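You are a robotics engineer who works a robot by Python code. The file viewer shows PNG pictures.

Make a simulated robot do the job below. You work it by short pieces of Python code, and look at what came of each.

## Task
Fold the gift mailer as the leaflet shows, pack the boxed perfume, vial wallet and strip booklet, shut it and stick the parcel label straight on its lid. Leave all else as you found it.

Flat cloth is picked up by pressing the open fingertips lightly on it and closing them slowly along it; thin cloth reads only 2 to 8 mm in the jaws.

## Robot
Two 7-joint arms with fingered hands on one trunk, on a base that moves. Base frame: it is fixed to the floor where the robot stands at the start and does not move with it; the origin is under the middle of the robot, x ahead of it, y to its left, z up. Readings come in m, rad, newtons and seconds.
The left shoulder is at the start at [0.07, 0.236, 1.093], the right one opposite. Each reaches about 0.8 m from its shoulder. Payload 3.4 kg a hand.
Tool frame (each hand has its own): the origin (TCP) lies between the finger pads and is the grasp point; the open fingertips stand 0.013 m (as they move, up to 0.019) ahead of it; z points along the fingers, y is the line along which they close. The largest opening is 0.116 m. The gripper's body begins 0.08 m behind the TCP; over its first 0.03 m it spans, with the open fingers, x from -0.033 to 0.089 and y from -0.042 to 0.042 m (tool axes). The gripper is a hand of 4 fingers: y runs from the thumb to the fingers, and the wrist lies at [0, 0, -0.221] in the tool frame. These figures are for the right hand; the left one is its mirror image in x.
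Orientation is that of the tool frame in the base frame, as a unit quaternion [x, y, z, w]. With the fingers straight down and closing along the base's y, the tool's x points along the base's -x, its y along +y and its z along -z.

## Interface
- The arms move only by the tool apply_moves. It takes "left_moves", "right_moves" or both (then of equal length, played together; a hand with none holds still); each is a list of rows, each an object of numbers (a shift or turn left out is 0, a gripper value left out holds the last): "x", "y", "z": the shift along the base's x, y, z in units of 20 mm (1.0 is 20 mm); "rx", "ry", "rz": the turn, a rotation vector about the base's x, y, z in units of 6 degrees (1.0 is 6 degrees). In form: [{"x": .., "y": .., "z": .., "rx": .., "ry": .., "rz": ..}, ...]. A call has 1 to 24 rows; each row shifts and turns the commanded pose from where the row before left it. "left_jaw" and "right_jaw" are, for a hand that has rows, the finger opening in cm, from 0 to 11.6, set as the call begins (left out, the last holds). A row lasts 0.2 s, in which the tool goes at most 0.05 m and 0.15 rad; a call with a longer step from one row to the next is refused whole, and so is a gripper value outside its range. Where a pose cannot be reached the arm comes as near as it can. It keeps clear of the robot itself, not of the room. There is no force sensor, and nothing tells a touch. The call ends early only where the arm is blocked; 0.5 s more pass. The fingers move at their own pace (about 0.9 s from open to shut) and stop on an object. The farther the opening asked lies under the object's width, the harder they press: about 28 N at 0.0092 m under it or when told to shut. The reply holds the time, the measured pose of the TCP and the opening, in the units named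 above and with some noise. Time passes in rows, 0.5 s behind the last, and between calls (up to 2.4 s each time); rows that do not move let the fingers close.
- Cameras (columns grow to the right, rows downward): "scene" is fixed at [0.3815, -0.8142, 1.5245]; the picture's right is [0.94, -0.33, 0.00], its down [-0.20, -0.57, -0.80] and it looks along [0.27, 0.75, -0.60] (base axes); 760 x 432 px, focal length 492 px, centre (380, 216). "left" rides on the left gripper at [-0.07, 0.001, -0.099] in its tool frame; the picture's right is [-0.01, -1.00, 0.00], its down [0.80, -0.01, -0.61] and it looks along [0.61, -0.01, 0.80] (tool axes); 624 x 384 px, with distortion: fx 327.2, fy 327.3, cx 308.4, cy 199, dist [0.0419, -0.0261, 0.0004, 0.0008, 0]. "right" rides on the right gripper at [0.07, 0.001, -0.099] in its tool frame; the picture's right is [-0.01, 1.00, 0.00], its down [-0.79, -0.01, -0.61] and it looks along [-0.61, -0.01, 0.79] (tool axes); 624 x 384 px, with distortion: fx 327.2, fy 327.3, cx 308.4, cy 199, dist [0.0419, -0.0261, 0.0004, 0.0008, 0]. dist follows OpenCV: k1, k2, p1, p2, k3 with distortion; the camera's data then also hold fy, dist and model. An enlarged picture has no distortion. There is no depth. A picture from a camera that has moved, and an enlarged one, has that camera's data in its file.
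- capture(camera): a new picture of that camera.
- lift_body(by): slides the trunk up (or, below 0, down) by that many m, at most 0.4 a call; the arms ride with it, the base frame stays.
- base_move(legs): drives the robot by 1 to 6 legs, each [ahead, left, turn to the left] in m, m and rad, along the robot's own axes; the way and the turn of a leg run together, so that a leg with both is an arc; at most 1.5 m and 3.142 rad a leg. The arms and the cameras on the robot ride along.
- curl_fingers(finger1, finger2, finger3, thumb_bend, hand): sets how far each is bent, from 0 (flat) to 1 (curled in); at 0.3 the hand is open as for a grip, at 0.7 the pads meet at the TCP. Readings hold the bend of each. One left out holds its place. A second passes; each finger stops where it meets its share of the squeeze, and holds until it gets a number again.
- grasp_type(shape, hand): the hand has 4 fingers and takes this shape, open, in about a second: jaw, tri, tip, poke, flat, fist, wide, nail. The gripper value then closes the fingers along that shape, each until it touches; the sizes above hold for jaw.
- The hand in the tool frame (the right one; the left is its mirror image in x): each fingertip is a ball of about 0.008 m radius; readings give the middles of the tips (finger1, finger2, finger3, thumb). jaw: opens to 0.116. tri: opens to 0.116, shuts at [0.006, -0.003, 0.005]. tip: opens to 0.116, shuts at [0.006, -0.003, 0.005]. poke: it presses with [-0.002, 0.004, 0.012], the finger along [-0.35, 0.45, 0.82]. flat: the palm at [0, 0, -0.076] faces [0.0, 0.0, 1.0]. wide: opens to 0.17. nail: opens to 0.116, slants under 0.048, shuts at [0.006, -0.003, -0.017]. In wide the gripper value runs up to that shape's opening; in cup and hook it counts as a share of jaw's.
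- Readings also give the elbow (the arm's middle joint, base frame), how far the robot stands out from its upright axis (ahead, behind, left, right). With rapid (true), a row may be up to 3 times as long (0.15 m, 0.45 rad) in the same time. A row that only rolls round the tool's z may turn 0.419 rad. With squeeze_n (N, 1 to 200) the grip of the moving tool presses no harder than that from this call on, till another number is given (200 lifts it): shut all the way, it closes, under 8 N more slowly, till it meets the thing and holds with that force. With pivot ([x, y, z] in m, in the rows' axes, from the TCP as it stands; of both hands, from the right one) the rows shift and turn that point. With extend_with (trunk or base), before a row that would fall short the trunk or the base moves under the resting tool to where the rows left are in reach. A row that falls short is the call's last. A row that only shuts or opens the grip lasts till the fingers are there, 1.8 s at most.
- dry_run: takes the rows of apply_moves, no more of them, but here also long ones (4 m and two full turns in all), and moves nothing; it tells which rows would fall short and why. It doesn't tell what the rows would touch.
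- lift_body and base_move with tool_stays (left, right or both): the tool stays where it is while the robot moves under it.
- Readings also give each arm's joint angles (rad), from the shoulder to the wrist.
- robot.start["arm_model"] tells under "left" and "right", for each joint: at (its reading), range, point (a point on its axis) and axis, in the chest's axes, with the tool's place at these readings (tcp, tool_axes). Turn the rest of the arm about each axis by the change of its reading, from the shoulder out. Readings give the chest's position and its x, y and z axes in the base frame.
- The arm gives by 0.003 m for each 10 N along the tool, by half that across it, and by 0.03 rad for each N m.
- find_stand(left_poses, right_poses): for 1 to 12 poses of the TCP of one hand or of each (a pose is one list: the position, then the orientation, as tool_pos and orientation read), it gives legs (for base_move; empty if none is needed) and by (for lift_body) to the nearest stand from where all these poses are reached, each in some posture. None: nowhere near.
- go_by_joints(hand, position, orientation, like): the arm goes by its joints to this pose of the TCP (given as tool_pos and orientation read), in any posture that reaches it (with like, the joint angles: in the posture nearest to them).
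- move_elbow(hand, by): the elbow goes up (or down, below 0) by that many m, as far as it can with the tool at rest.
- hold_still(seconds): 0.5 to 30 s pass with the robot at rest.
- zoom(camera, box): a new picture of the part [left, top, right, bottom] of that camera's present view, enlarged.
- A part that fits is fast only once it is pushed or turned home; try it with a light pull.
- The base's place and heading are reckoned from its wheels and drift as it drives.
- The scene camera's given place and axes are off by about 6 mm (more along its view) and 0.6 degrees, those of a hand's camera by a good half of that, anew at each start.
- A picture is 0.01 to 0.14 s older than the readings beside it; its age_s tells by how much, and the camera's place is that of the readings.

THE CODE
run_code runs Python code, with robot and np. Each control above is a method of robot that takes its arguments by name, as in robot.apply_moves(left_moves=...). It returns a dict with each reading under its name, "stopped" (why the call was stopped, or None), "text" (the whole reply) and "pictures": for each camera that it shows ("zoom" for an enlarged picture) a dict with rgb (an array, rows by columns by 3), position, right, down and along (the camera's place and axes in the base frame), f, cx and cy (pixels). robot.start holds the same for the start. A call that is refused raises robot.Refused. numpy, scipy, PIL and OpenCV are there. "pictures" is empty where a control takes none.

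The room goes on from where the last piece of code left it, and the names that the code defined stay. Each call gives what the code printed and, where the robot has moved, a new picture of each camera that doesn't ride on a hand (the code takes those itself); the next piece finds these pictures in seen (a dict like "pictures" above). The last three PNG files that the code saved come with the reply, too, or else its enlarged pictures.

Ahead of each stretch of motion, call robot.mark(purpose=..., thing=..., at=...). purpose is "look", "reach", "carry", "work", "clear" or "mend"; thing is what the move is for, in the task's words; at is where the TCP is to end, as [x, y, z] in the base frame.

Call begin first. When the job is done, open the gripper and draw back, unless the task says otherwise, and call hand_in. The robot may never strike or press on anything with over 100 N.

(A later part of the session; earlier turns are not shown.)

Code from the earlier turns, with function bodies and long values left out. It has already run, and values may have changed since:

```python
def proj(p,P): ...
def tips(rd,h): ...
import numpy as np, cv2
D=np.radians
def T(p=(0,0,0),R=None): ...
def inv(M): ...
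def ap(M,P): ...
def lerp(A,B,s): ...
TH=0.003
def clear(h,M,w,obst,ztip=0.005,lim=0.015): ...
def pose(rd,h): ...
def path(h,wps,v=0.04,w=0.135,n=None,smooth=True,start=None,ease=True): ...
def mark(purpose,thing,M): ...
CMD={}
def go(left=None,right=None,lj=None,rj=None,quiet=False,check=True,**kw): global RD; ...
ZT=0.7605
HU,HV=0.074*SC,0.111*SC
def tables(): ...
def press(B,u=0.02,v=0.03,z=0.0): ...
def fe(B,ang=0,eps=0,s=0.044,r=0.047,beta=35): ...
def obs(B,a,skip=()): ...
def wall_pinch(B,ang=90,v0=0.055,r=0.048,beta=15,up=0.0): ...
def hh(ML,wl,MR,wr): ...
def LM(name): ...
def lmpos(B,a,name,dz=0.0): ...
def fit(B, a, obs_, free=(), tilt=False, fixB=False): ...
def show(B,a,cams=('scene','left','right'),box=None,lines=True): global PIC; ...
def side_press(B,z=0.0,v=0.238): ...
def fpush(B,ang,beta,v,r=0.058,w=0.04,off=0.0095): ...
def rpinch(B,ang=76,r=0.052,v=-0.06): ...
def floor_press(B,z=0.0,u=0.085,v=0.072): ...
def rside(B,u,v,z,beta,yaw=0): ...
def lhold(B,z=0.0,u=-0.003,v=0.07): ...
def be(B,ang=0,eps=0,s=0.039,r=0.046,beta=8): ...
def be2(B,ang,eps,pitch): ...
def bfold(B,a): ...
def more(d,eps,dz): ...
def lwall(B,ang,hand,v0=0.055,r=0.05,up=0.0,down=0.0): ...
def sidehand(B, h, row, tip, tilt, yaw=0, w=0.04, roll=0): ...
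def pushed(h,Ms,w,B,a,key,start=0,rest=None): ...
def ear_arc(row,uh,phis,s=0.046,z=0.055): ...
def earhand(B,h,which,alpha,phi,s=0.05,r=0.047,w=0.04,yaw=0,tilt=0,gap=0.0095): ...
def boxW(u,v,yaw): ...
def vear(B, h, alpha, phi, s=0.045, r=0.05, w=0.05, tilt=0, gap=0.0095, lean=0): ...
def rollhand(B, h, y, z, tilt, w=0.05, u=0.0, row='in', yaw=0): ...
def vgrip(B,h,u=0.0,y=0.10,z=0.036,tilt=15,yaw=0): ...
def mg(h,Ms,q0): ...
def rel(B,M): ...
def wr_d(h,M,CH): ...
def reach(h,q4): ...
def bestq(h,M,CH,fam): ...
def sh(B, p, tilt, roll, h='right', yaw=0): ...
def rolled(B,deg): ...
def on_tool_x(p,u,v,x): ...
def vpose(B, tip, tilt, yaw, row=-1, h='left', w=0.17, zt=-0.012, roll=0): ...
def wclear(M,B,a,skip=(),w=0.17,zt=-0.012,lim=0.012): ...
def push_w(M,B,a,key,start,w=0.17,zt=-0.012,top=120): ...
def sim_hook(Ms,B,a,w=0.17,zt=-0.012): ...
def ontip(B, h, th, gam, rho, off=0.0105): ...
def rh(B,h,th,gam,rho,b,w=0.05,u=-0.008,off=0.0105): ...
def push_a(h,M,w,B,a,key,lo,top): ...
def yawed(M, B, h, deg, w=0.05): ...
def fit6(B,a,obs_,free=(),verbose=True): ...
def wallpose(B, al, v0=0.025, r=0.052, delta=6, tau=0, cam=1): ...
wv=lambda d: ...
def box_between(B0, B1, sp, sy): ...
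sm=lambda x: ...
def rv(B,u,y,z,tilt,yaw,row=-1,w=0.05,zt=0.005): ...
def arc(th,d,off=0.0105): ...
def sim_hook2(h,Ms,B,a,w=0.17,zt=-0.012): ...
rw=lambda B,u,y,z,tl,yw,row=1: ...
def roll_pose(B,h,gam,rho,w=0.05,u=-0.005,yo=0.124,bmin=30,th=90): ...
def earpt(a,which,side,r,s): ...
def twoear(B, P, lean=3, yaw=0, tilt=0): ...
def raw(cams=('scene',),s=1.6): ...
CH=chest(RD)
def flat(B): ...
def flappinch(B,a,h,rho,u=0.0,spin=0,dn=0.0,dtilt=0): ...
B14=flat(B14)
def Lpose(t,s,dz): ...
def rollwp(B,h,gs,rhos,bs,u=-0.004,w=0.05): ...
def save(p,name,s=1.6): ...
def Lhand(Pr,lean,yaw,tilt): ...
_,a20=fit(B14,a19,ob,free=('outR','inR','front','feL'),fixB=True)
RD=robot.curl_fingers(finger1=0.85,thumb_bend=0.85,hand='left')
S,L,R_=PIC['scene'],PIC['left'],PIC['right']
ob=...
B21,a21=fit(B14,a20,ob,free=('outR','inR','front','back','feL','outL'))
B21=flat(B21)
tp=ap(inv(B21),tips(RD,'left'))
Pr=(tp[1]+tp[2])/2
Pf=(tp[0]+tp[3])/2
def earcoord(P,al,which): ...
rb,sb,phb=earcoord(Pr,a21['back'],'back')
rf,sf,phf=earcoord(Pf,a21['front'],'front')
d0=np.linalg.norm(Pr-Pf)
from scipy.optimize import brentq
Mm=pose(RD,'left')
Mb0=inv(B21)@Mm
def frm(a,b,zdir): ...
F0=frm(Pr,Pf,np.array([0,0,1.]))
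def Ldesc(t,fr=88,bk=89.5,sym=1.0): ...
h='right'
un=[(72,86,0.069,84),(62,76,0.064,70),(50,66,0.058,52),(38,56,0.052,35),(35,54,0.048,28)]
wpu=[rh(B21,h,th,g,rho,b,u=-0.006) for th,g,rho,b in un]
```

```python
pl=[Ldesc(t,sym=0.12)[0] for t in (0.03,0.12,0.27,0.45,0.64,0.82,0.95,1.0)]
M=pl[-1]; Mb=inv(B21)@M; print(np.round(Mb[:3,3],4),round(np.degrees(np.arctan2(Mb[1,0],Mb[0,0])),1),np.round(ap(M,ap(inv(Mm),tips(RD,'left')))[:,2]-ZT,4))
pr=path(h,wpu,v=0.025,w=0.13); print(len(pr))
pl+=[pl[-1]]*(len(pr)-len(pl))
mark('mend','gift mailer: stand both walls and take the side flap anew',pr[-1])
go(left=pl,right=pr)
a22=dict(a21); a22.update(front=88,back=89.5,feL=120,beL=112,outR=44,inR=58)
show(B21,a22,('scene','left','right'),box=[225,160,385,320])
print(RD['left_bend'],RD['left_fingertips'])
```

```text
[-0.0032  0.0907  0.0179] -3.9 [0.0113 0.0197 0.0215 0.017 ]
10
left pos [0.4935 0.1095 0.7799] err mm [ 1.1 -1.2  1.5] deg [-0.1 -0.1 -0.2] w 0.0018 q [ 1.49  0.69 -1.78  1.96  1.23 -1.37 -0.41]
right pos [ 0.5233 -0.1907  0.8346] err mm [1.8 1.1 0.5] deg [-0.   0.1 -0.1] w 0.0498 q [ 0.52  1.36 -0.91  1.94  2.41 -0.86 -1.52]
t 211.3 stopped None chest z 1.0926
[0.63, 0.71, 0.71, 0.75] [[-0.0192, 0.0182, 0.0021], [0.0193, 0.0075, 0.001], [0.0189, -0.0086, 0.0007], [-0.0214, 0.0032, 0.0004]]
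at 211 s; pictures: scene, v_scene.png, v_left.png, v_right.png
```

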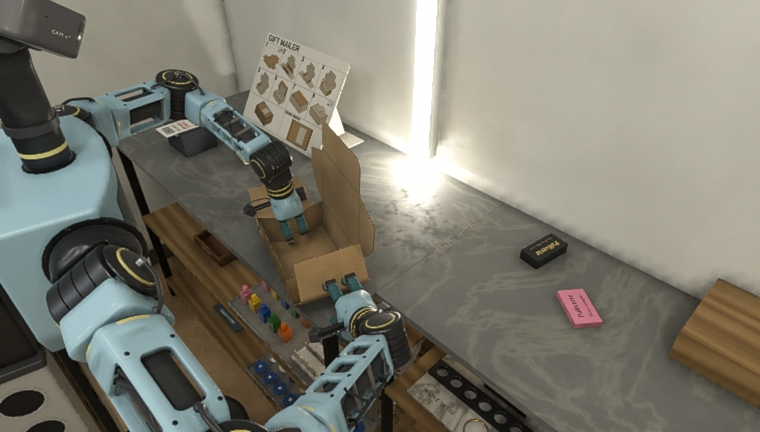

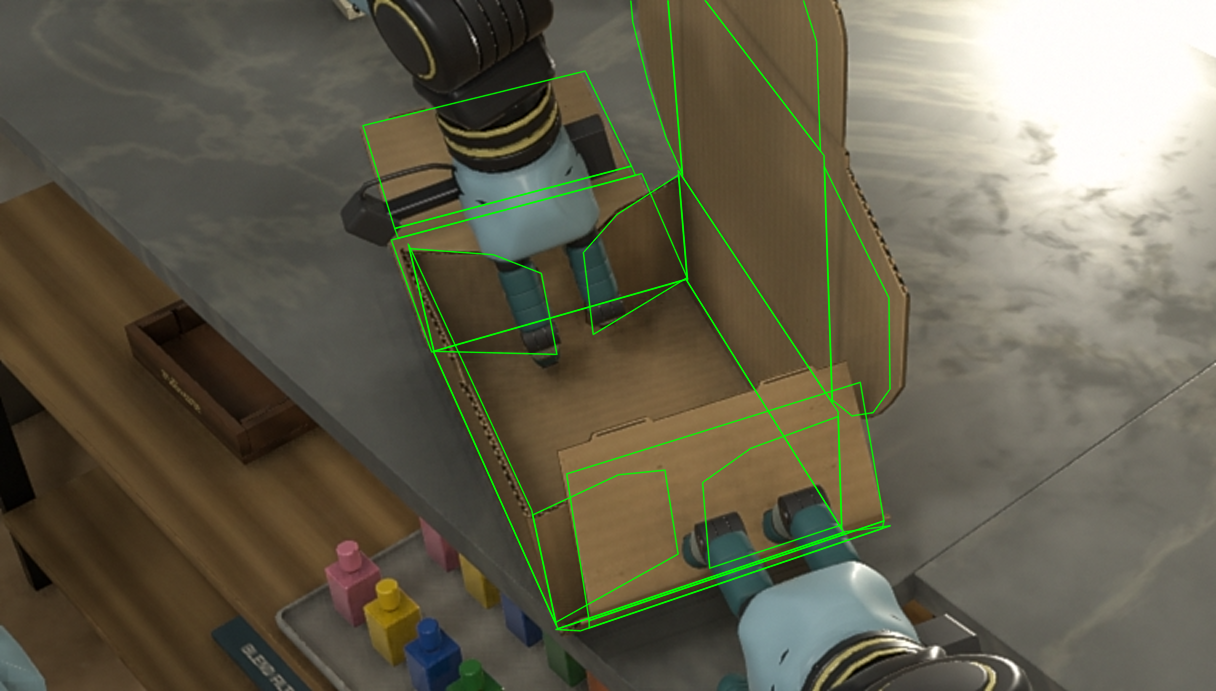

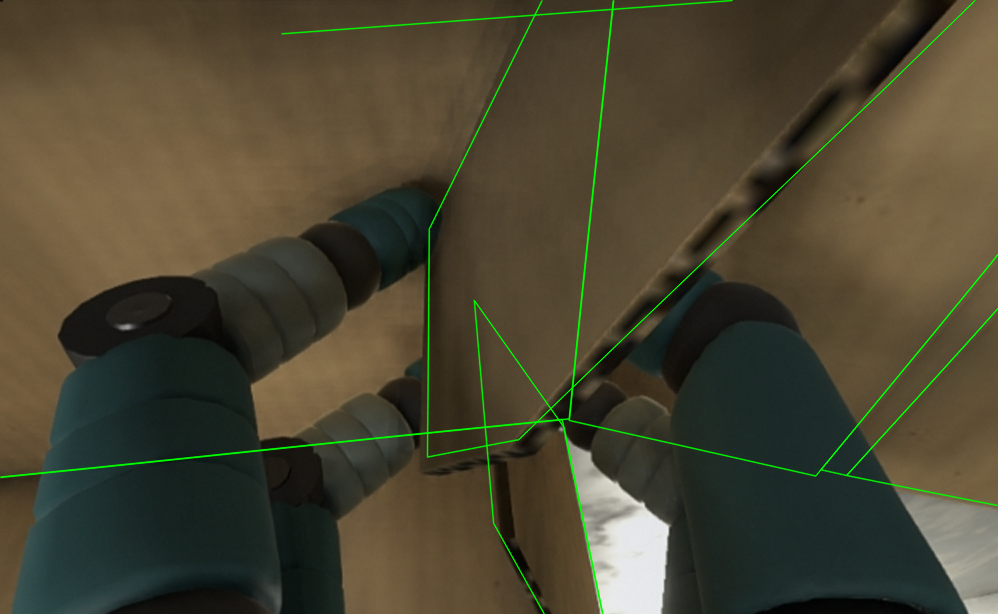

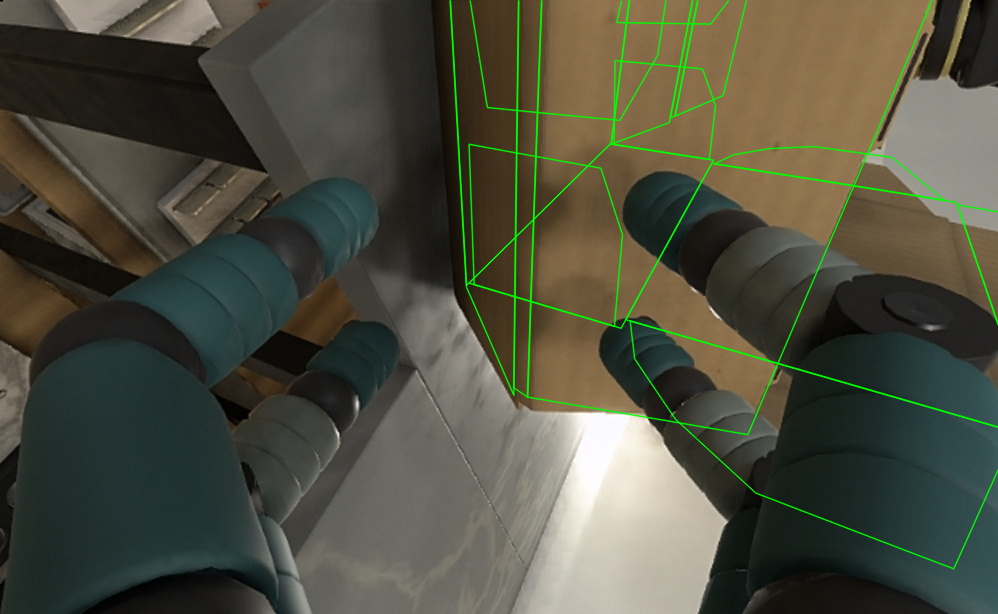

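```python
S,L,R_=PIC['scene'],PIC['left'],PIC['right']
ob=[(S,1.6,'frontTopL',(403,250)),(S,1.6,'frontTopR',(529,515)),(S,1.6,'wingAR',(909,293)),(S,1.6,'lidTopR',(847,151)),(S,1.6,'inFL',(363,125)),(S,1.6,'inFR',(558,452)),(S,1.6,'inBR',(846,363)),(S,1.6,'floorFR',(555,625)),(S,1.6,'outBR',(890,518)),(S,1.6,'backTopL',(684,172)),
    (L,1.6,'feAL',(427,472)),(L,1.6,'floorBL',(566,424)),(R_,1.6,'floorBR',(458,294)),(R_,1.6,'outBR',(520,408))]
B22,a22=fit(B21,a22,ob,free=('outR','inR','front','back','feL','outL')); B22=flat(B22)
show(B22,a22,('scene',),box=[225,160,385,320])
print(np.round(ap(inv(B22),tips(RD,'left')),4))
def both(B,h,th,g,rho,w=0.05,u=-0.005,bmin=25,gap=0.0105):
    y,z=ontip(B,h,th,g,rho); d=w+0.016; t=D(th)
    def f(b):   # outer row's distance from the outer wall's middle plane
        yo,zo=y+d*np.sin(D(b)),z-d*np.cos(D(b)); return (yo-0.1145)*np.sin(t)-(zo-0.0015)*np.cos(t)-gap
    bs=np.arange(bmin,90.1,0.25); ok=[b for b in bs if f(b)>=0]
    b=ok[0] if ok else 90
    return rollhand(B,h,y,z,b,w=w,u=u),b,f(b),z-d*np.cos(D(b))
h='right'
st=[(46,63,.05),(55,66,.05),(65,70,.05),(75,75,.05),(83,80,.05),(88,86,.05),(90,93,.05),(90.5,102,.05),(90.5,110,.05)]
wp=[]
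for th,g,rho in st:
    M,b,f,zo=both(B22,h,th,g,rho); wp.append(M)
    print(th,g,round(b),round(f*1000,1),round(zo,3),np.round(ap(inv(B22),M[:3,3]),3),clear(h,M,0.05,{**obs(B22,{**a22,'outR':th,'inR':g}),**tables()},lim=0.008),round(wr_d(h,M,CH),3))
```

```text
box W [-0.1338  0.0123  0.7605] yaw -15.1 tilt [-0.  0.] {'front': 84.4, 'back': 87.0, 'lid': 0.0, 'beR': 90.0, 'inR': 70.3, 'feR': 102.6, 'feL': 116.5, 'beL': 112.0, 'outL': 22.1, 'inL': 0.0, 'outR': 46.1}
resid mm {'frontTopL': 0.8, 'frontTopR': 0.4, 'wingAR': 0.9, 'lidTopR': 0.6, 'inFL': 0.1, 'inFR': 0.3, 'inBR': 0.2, 'floorFR': 3.4, 'outBR': 3.3, 'backTopL': 0.7, 'feAL': 0.4, 'floorBL': 2.7, 'floorBR': 5.2}
[[-0.0226  0.0755  0.0129]
 [ 0.0158  0.0831  0.0207]
 [ 0.0164  0.0992  0.0223]
 [-0.0241  0.0904  0.0155]]
46 63 25 7.7 0.056 [-0.005 -0.182  0.088] [('inR', 'f+1+1_2', 1)] 0.372
55 66 25 1.4 0.061 [-0.005 -0.161  0.093] [('outR', 'f+1-1_2', 3), ('spR', 'f+1-1_2', 3), ('inR', 'f+1+1_2', 1)] 0.366
65 70 36 0.1 0.069 [-0.005 -0.142  0.099] [('outR', 'f+1-1_2', 1), ('spR', 'f+1-1_2', 1), ('inR', 'f+1+1_2', 1)] 0.347
75 75 51 0.1 0.076 [-0.005 -0.123  0.101] [('outR', 'f+1-1_2', 1), ('spR', 'f+1-1_2', 1), ('inR', 'f+1+1_2', 1)] 0.339
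83 80 64 0.1 0.081 [-0.005 -0.107  0.1  ] [('outR', 'f+1-1_2', 2), ('spR', 'f+1-1_2', 2), ('inR', 'f+1+1_2', 1)] 0.347
88 86 76 0.1 0.084 [-0.005 -0.097  0.097] [('outR', 'f-1-1_2', 2), ('spR', 'f+1-1_2', 2), ('inR', 'f+1+1_2', 1)] 0.365
90 93 90 -0.1 0.092 [-0.005 -0.092  0.097] [('outR', 'f-1-1_2', 8), ('spR', 'f+1-1_2', 7), ('inR', 'f+1+1_2', 1)] 0.393
90.5 102 90 -1.1 0.084 [-0.005 -0.09   0.089] [('outR', 'f+1-1_2', 1), ('spR', 'f+1-1_2', 1), ('inR', 'f+1+1_2', 1)] 0.395
90.5 110 90 -0.8 0.076 [-0.005 -0.091  0.081] [('beR', 'f-1-1_2', 4), ('outR', 'f+1-1_2', 0), ('spR', 'f+1-1_2', 2), ('inR', 'f+1+1_2', 1)] 0.395
at 211 s; pictures: v_scene.png
```

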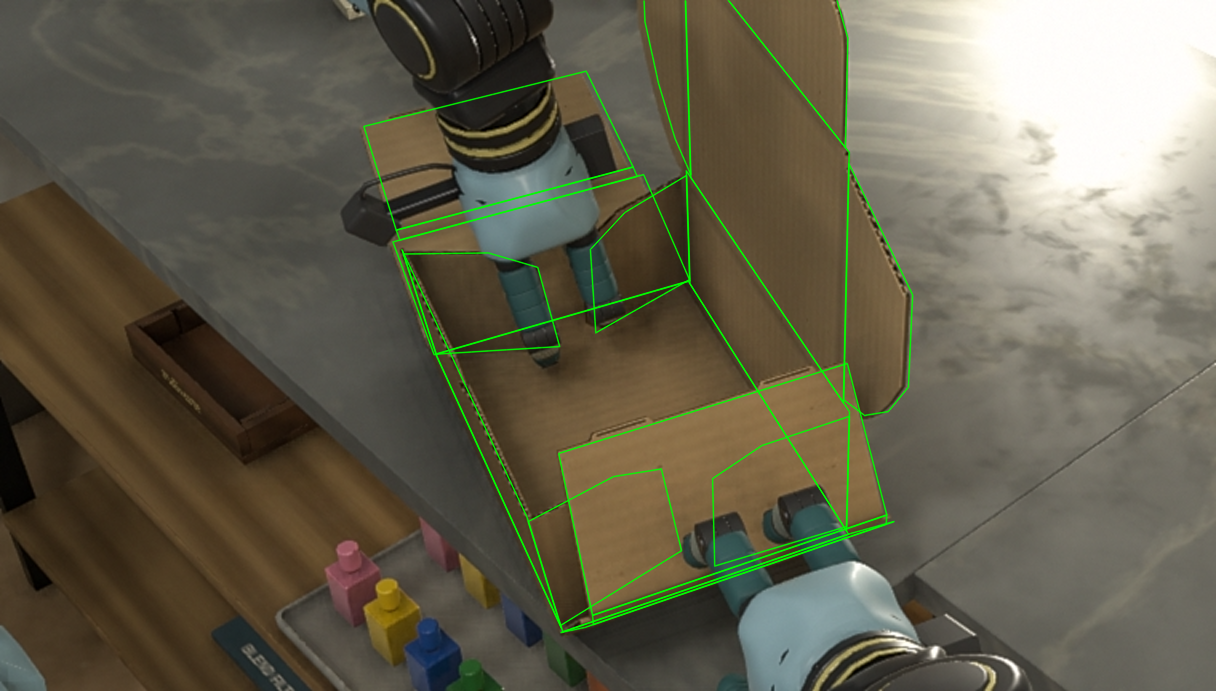

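```python
st=[(48,68,.046),(57,70,.044),(66,73,.043),(75,77,.042),(83,82,.042),(88,88,.042),(90,96,.042),(90.3,104,.042),(90.3,112,.043)]
wp=[]
for th,g,rho in st:
    M,b,f,zo=both(B22,h,th,g,rho,bmin=24); wp.append(M)
    print(th,g,round(b),round(f*1000,1),round(zo,3),np.round(ap(inv(B22),M[:3,3]),3),clear(h,M,0.05,{**obs(B22,{**a22,'outR':th,'inR':g,'back':89}),**tables()},lim=0.008),round(wr_d(h,M,CH),3))
pr=path(h,wp,v=0.013,w=0.09); print(len(pr))
ML=T(B22[:3,:3]@np.array([0,-0.0015,-0.003]))@CMD['left']
pl=[lerp(CMD['left'],ML,0.5)]+[ML]*(len(pr)-1)
mark('work','gift mailer: roll the right inner panel over the ears',pr[-1])
go(left=pl,right=pr)
a23=dict(a22); a23.update(front=86,back=89,outR=90,inR=112)
show(B22,a23,('scene','left','right'),box=[225,160,385,320])
print(np.round(ap(inv(B22),tips(RD,'right')),4))
```

```text
48 68 24 7.1 0.052 [-0.005 -0.175  0.084] [('inR', 'f+1+1_2', 1)] 0.374
57 70 24 3.1 0.055 [-0.005 -0.157  0.087] [('outR', 'f+1-1_2', 4), ('spR', 'f+1-1_2', 6), ('inR', 'f+1+1_2', 1)] 0.37
66 73 29 0.1 0.058 [-0.005 -0.14   0.09 ] [('outR', 'f+1-1_2', 1), ('spR', 'f+1-1_2', 7), ('inR', 'f-1+1_2', 1)] 0.358
75 77 39 0.1 0.061 [-0.005 -0.125  0.09 ] [('outR', 'f+1-1_2', 1), ('inR', 'f+1+1_2', 1)] 0.346
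83 82 50 0.1 0.064 [-0.005 -0.111  0.089] [('outR', 'f-1-1_2', 1), ('inR', 'f+1+1_2', 1)] 0.343
88 88 58 0.0 0.063 [-0.005 -0.102  0.085] [('beR', 'f-1-1_2', 6), ('outR', 'f+1-1_2', 1), ('inR', 'f+1+1_2', 1)] 0.347
90 96 63 0.1 0.06 [-0.005 -0.098  0.08 ] [('beR', 'f-1-1_2', 4), ('outR', 'f+1-1_2', 1), ('inR', 'f+1+1_2', 1)] 0.352
90.3 104 64 0.1 0.055 [-0.005 -0.097  0.074] [('beR', 'f-1-1_2', 3), ('outR', 'f+1-1_2', 1), ('inR', 'f+1+1_2', 1)] 0.354
90.3 112 66 0.0 0.05 [-0.005 -0.097  0.068] [('beR', 'f-1-1_2', 3), ('outR', 'f+1-1_2', 1), ('inR', 'f+1+1_2', 1)] 0.357
14
left pos [0.4936 0.1094 0.7795] err mm [1.  0.2 4.1] deg [-0.2 -0.1 -0.4] w 0.0017 q [ 1.48  0.69 -1.78  1.96  1.23 -1.37 -0.41]
right pos [ 0.5141 -0.0772  0.8319] err mm [2.  1.  3.2] deg [-0.1  0.2 -0.1] w 0.0501 q [ 1.12  0.82 -1.26  2.02  1.42 -1.28 -0.34]
t 214.6 stopped None chest z 1.0945
[[-0.0224 -0.065   0.0807]
 [ 0.0171 -0.0636  0.0803]
 [ 0.0157 -0.125   0.0527]
 [-0.0208 -0.1246  0.0543]]
at 215 s; pictures: scene, v_scene.png, v_left.png, v_right.png
```

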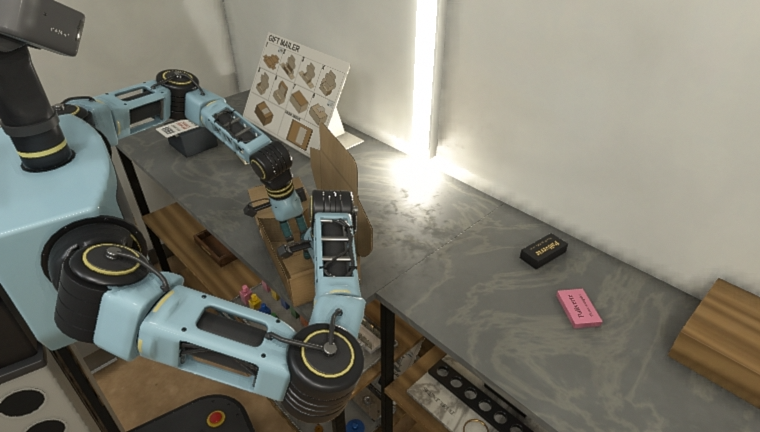

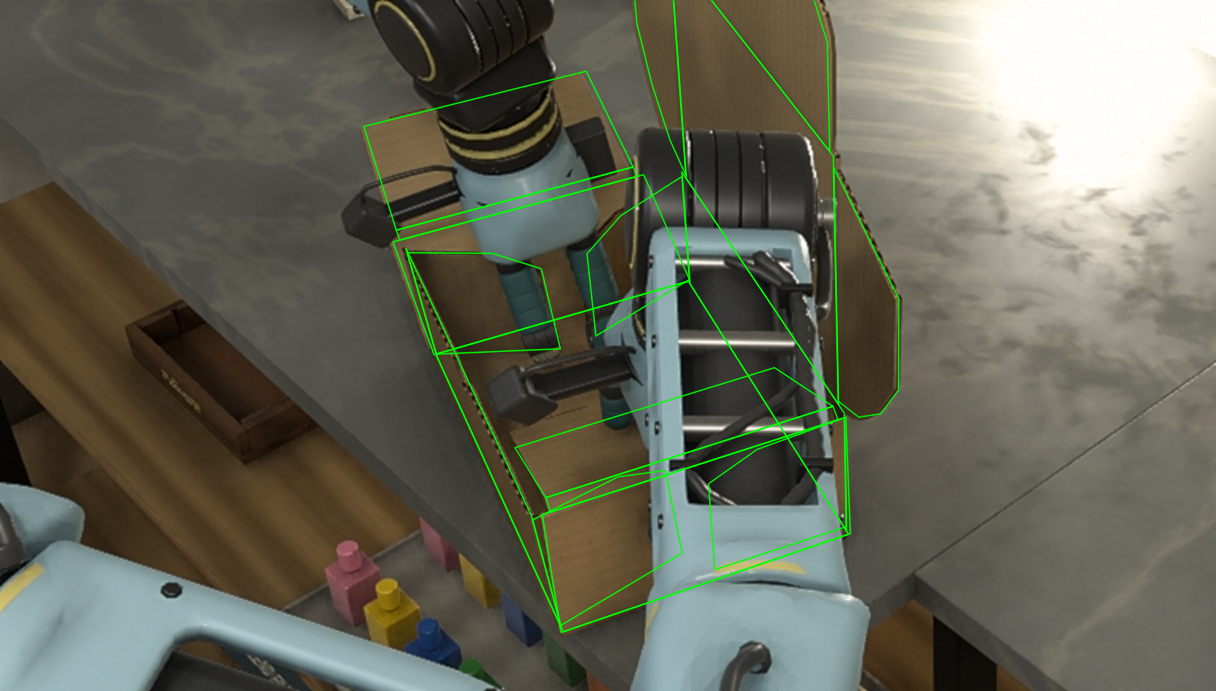

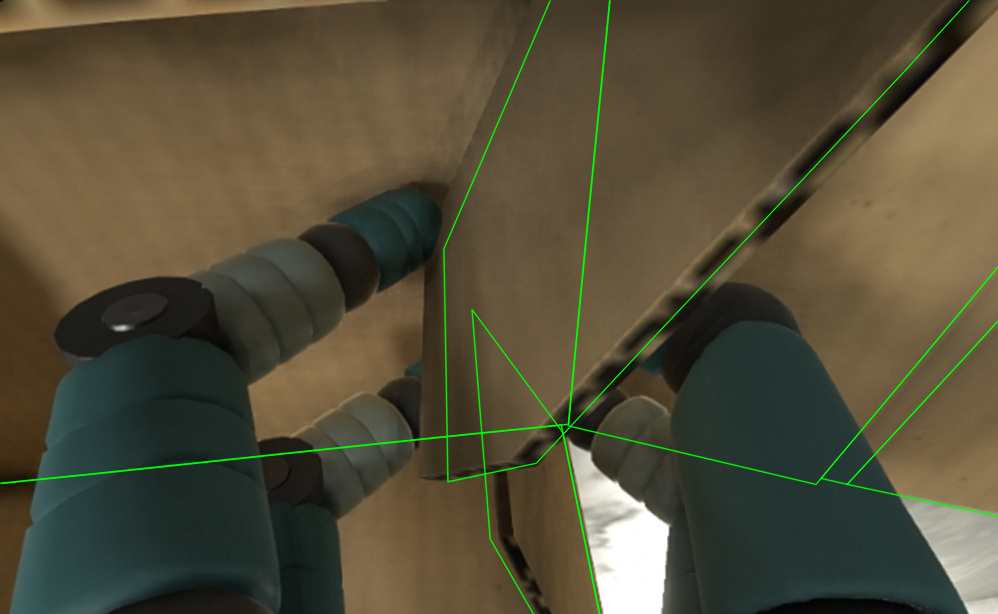

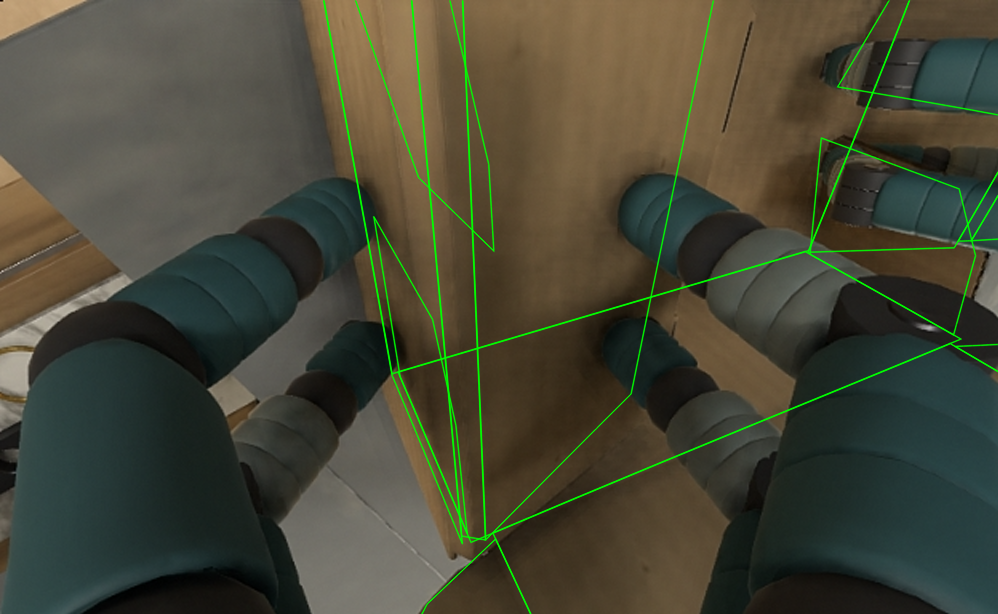

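```python
st=[(90.3,118,.045),(90.3,123,.048),(90.3,128,.052)]
wp=[both(B22,h,th,g,rho)[0] for th,g,rho in st]
pr=path(h,wp,n=5)
mark('work','gift mailer: roll the right inner panel over the ears',pr[-1])
go(right=pr)
a23.update(inR=128)
show(B22,a23,('scene','right'),box=[225,160,385,320])
print(np.round(ap(inv(B22),tips(RD,'right')),4))
```

```text
right pos [ 0.5122 -0.0742  0.8185] err mm [0.5 1.1 1.6] deg [-0.1 -0.   0.2] w 0.0505 q [ 1.19  0.67 -1.34  1.95  1.34 -1.45 -0.24]
t 216.2 stopped None chest z 1.0945
[[-0.0235 -0.0593  0.0601]
 [ 0.0153 -0.0591  0.0605]
 [ 0.0146 -0.1244  0.0459]
 [-0.0222 -0.1243  0.045 ]]
at 216 s; pictures: scene, v_scene.png, v_right.png
```

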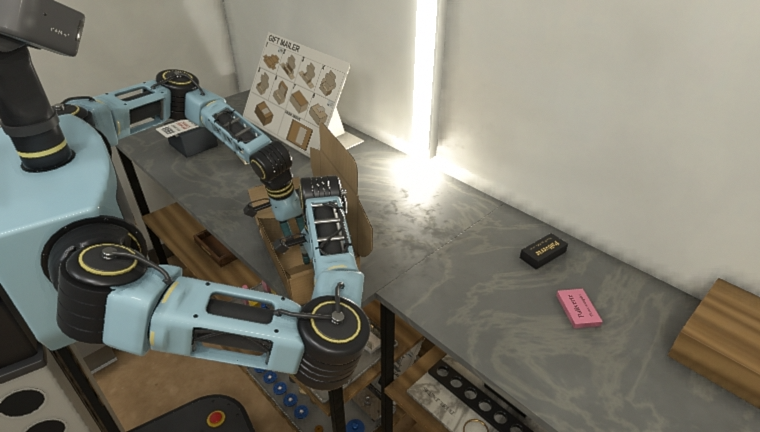

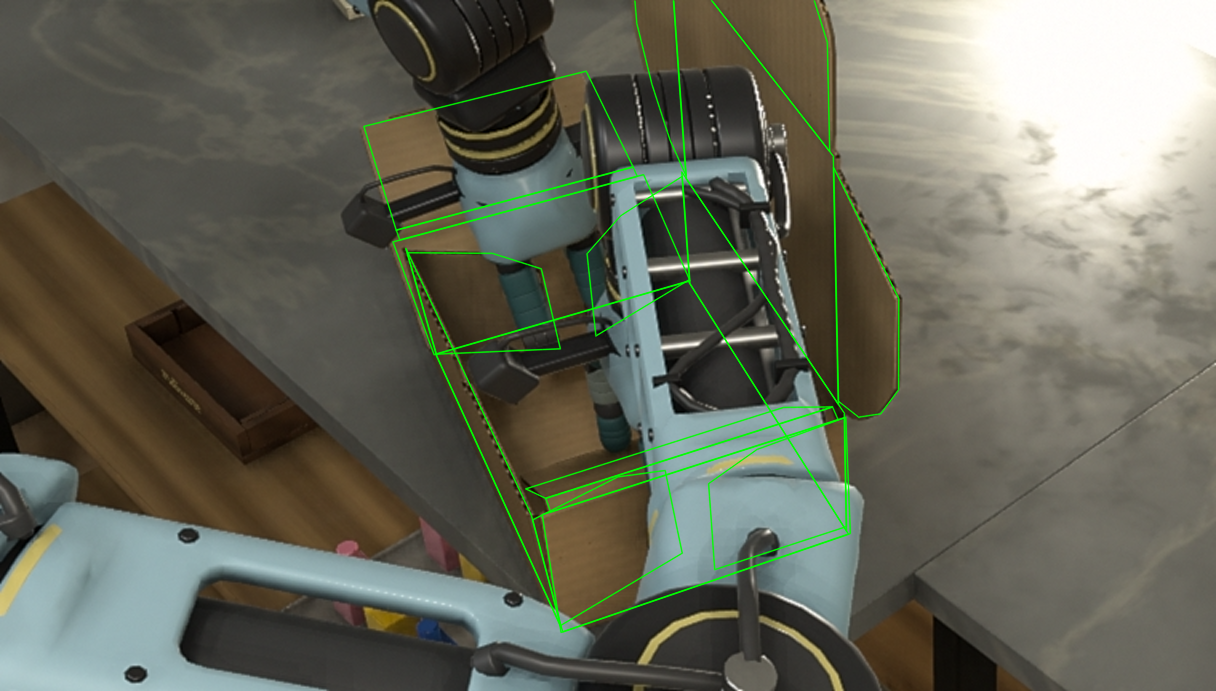

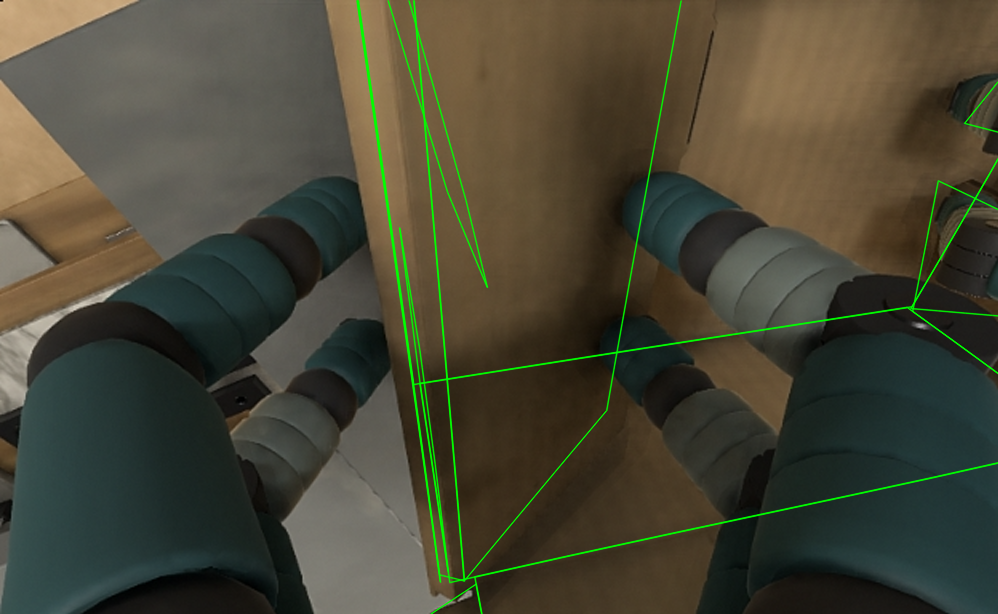

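```python
def vhand(B,h,yc,ztip,u=-0.005,tilt=90): return rollhand(B,h,yc,ztip,tilt,w=0.05,u=u,row='mid')
pr=path(h,[vhand(B22,h,0.0935,0.047,tilt=85),vhand(B22,h,0.0955,0.042)],n=4)
mark('work','gift mailer: press the right inner panel home',vhand(B22,h,0.111,0.028))
go(right=pr)
go(right=[vhand(B22,h,0.102,0.038),vhand(B22,h,0.1045,0.035),vhand(B22,h,0.1045,0.034)],rj=0.032)
a23.update(inR=155)
show(B22,a23,('scene','right'),box=[225,160,385,320])
print(np.round(ap(inv(B22),tips(RD,'right')),4))
```

```text
right pos [ 0.5122 -0.076   0.8096] err mm [0.3 1.1 2.1] deg [-0.   0.3  0.1] w 0.0501 q [ 1.26  0.52 -1.42  1.84  1.31 -1.63 -0.18]
t 217.6 stopped None chest z 1.0948
right pos [ 0.515  -0.0863  0.8003] err mm [ 2.1 -0.3  0.8] deg [-0.1  0.2  0. ] w 0.0307 q [ 1.24  0.55 -1.43  1.85  1.3  -1.62 -0.19]
t 218.8 stopped None chest z 1.0948
[[-0.0226 -0.0841  0.0371]
 [ 0.0162 -0.0838  0.0371]
 [ 0.0155 -0.1253  0.0368]
 [-0.0224 -0.1252  0.037 ]]
at 220 s; pictures: scene, v_scene.png, v_right.png
```

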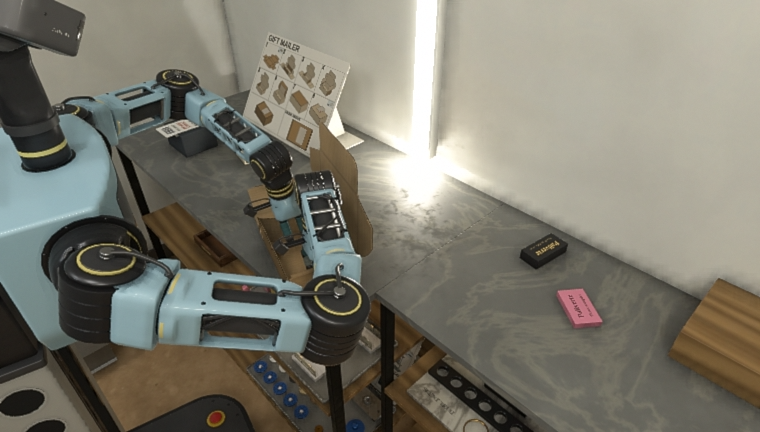

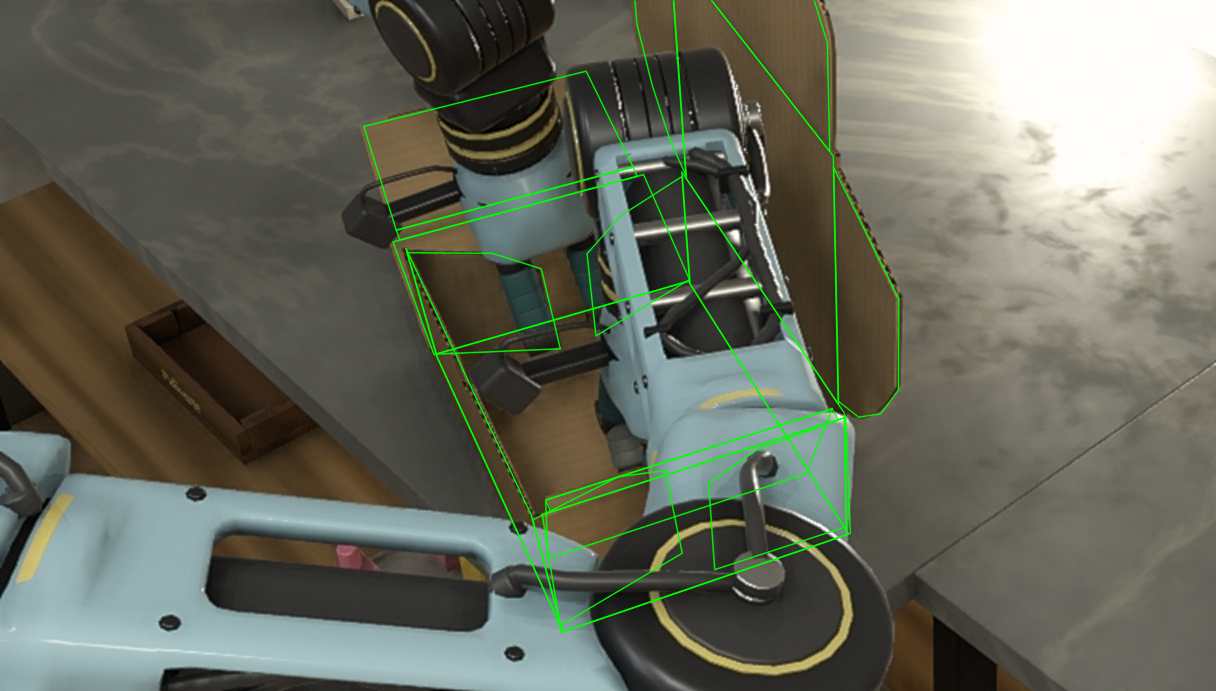

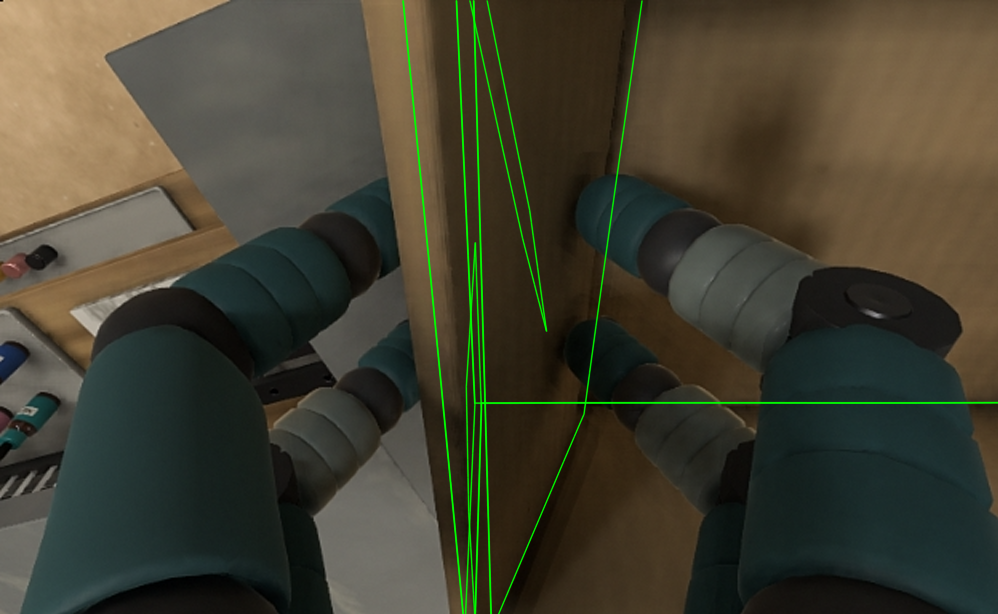

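```python
Mf=vhand(B22,h,0.111,0.028)
go(right=[vhand(B22,h,0.109,0.030),Mf,Mf,Mf,Mf],rj=0.0,squeeze_n=28)
a23.update(inR=180,feR=90)
show(B22,a23,('scene','right'),box=[225,160,385,320]); raw(('right',))
print(np.round(ap(inv(B22),tips(RD,'right')),4))
```

```text
right pos [ 0.5156 -0.0933  0.7961] err mm [ 2.  -0.8  2.6] deg [-0.2  0.1  0. ] w 0.0174 q [ 1.23  0.57 -1.44  1.86  1.29 -1.61 -0.2 ]
t 221.5 stopped None chest z 1.0935
[[-0.0219 -0.1011  0.0341]
 [ 0.0161 -0.1016  0.0344]
 [ 0.0163 -0.1197  0.035 ]
 [-0.0221 -0.1212  0.0346]]
at 222 s; pictures: scene, v_scene.png, v_right.png, raw_right.png
```

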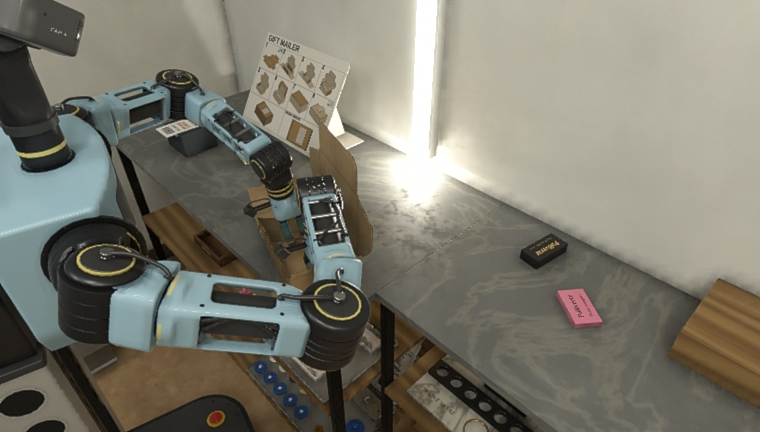

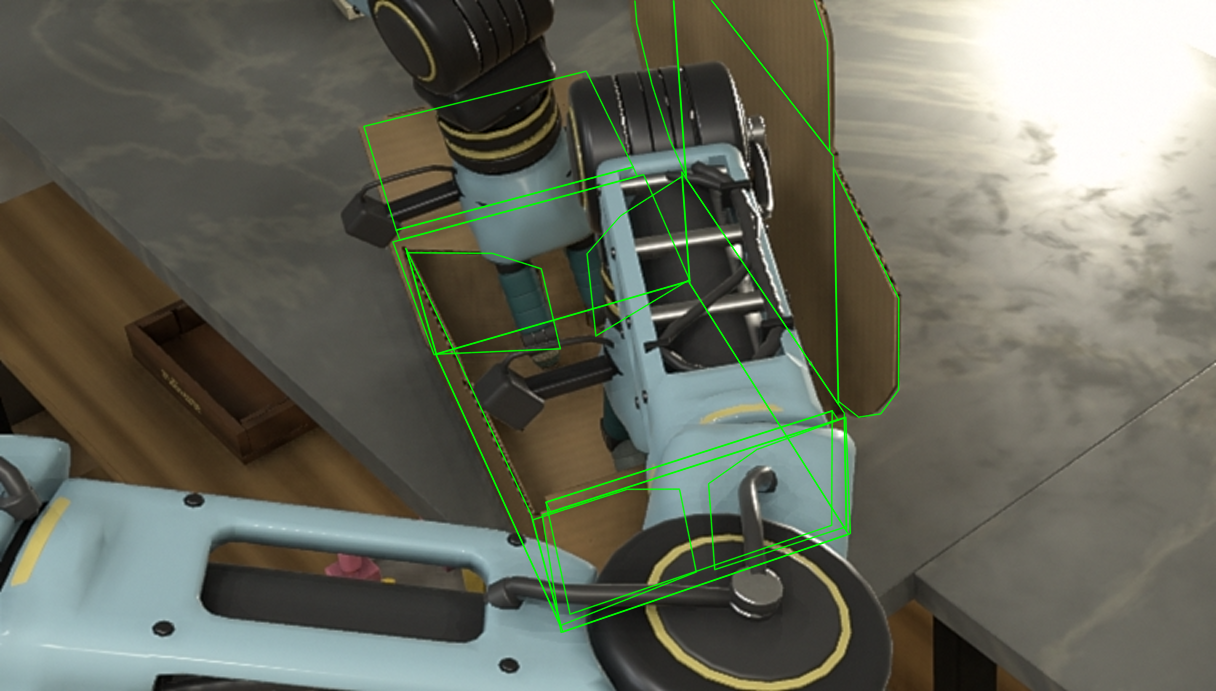

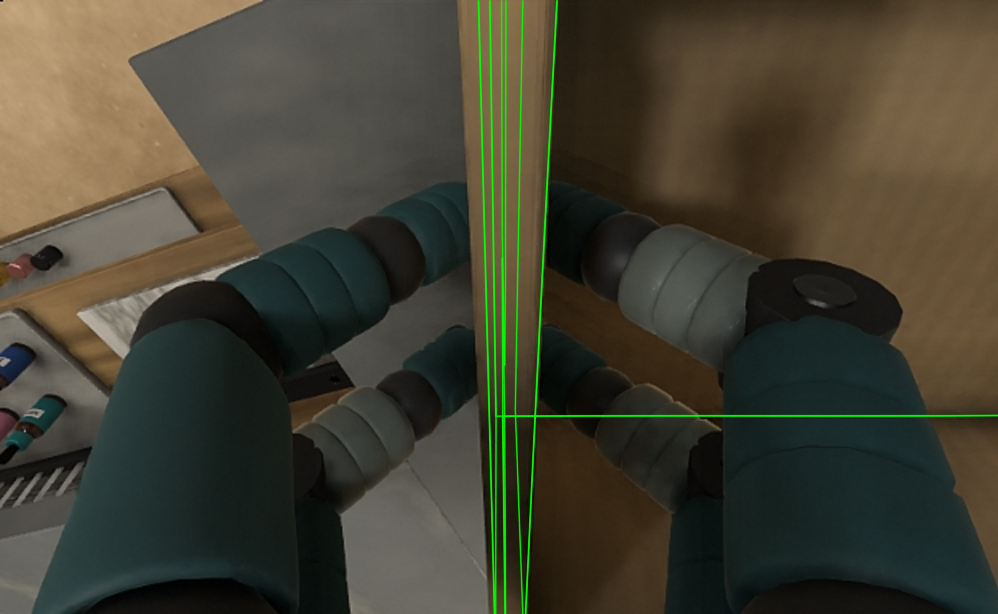

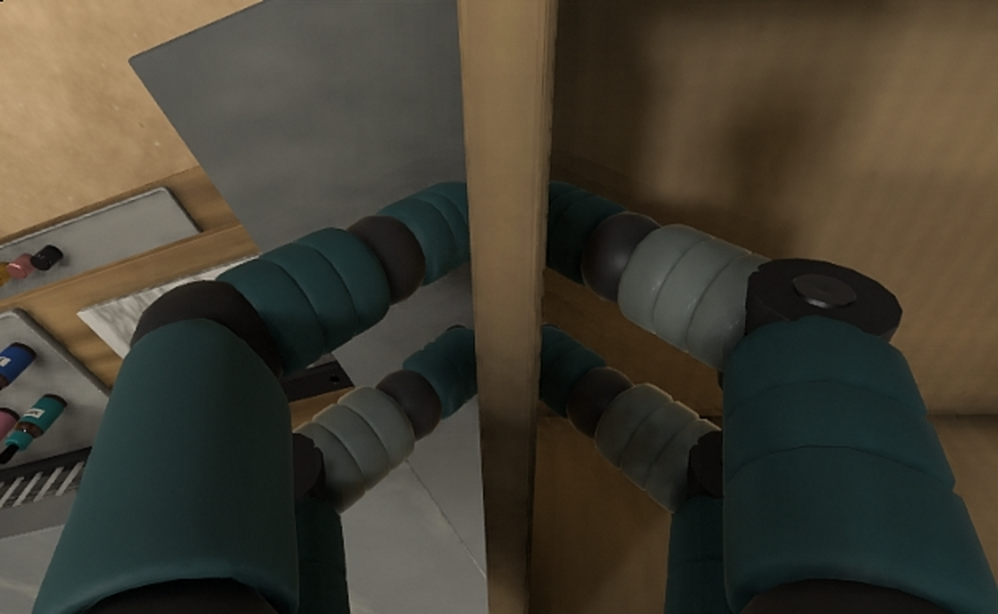

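```python
h='left'
def lowrow(B,h,th,g,rho,b,w=0.05,u=-0.005,off=0.0105):
    y,z=ontip(B,h,th,g,rho,off); return rollhand(B,h,y,z,b,w=w,u=u,row='out')
wl=[vhand(B22,h,0.098,0.05),vhand(B22,h,0.115,0.105,tilt=84),vhand(B22,h,0.22,0.115,tilt=52),lowrow(B22,h,22,0,0.105,30,off=0.016)]
pl=path(h,wl,v=0.04,w=0.14); print(len(pl))
a24=dict(a23); a24.update(feL=95,beL=90,front=84,back=86)
for M in pl: print(np.round(ap(inv(B22),M[:3,3]),3),clear(h,M,0.05,{**obs(B22,a24),**tables()},lim=0.01),round(wr_d(h,M,CH),3))
print(mg(h,pl,np.array(RD['left_joint angles']))[0])
```

```text
11
[-0.004  0.093  0.026] [('table', 'f-1+1_2', 9), ('floor', 'f-1+1_2', 6), ('feL', 'f-1-1_2', 10), ('beL', 'f+1-1_2', 4), ('outL', 'f-1-1_2', 4)] 0.382
[-0.005  0.098  0.057] [('beL', 'f+1-1_2', 10)] 0.389
[-0.005  0.107  0.094] [] 0.383
[-0.005  0.128  0.113] [] 0.379
[-0.005  0.154  0.116] [] 0.383
[-0.005  0.18   0.118] [] 0.395
[-0.005  0.206  0.119] [] 0.413
[-0.005  0.23   0.118] [] 0.435
[-0.005  0.252  0.111] [] 0.461
[-0.005  0.273  0.098] [] 0.49
[-0.005  0.285  0.089] [] 0.508
['j6:0.56', 'j6:0.54', 'j6:0.53', 'j6:0.55', 'j6:0.58', 'j6:0.61', 'j6:0.60', 'j6:0.56', 'j6:0.48', 'j6:0.37', 'j6:0.30']
at 222 s; pictures: none, as the robot has not moved
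```

```python
MR=T([0,0,-0.002])@CMD['right']
mark('reach','gift mailer: left side flap',pl[-1])
go(left=pl,right=[MR]*len(pl),lj=0.05)
show(B22,a24,('scene','left','right'),box=[225,160,385,320]); raw(('scene','left'))
```

```text
left pos [0.4706 0.3002 0.8503] err mm [ 0.3 -0.7  0.8] deg [ 0.3  0.2 -0.3] w 0.0499 q [ 1.19  1.2  -1.46  1.22  2.56 -1.5  -1.86]
right pos [ 0.5158 -0.0914  0.7958] err mm [2.2 1.1 4.3] deg [-0.   0.1  0. ] w 0.0171 q [ 1.26  0.57 -1.46  1.87  1.3  -1.59 -0.19]
t 224.7 stopped None chest z 1.0927
at 225 s; pictures: scene, v_right.png, raw_scene.png, raw_left.png
```

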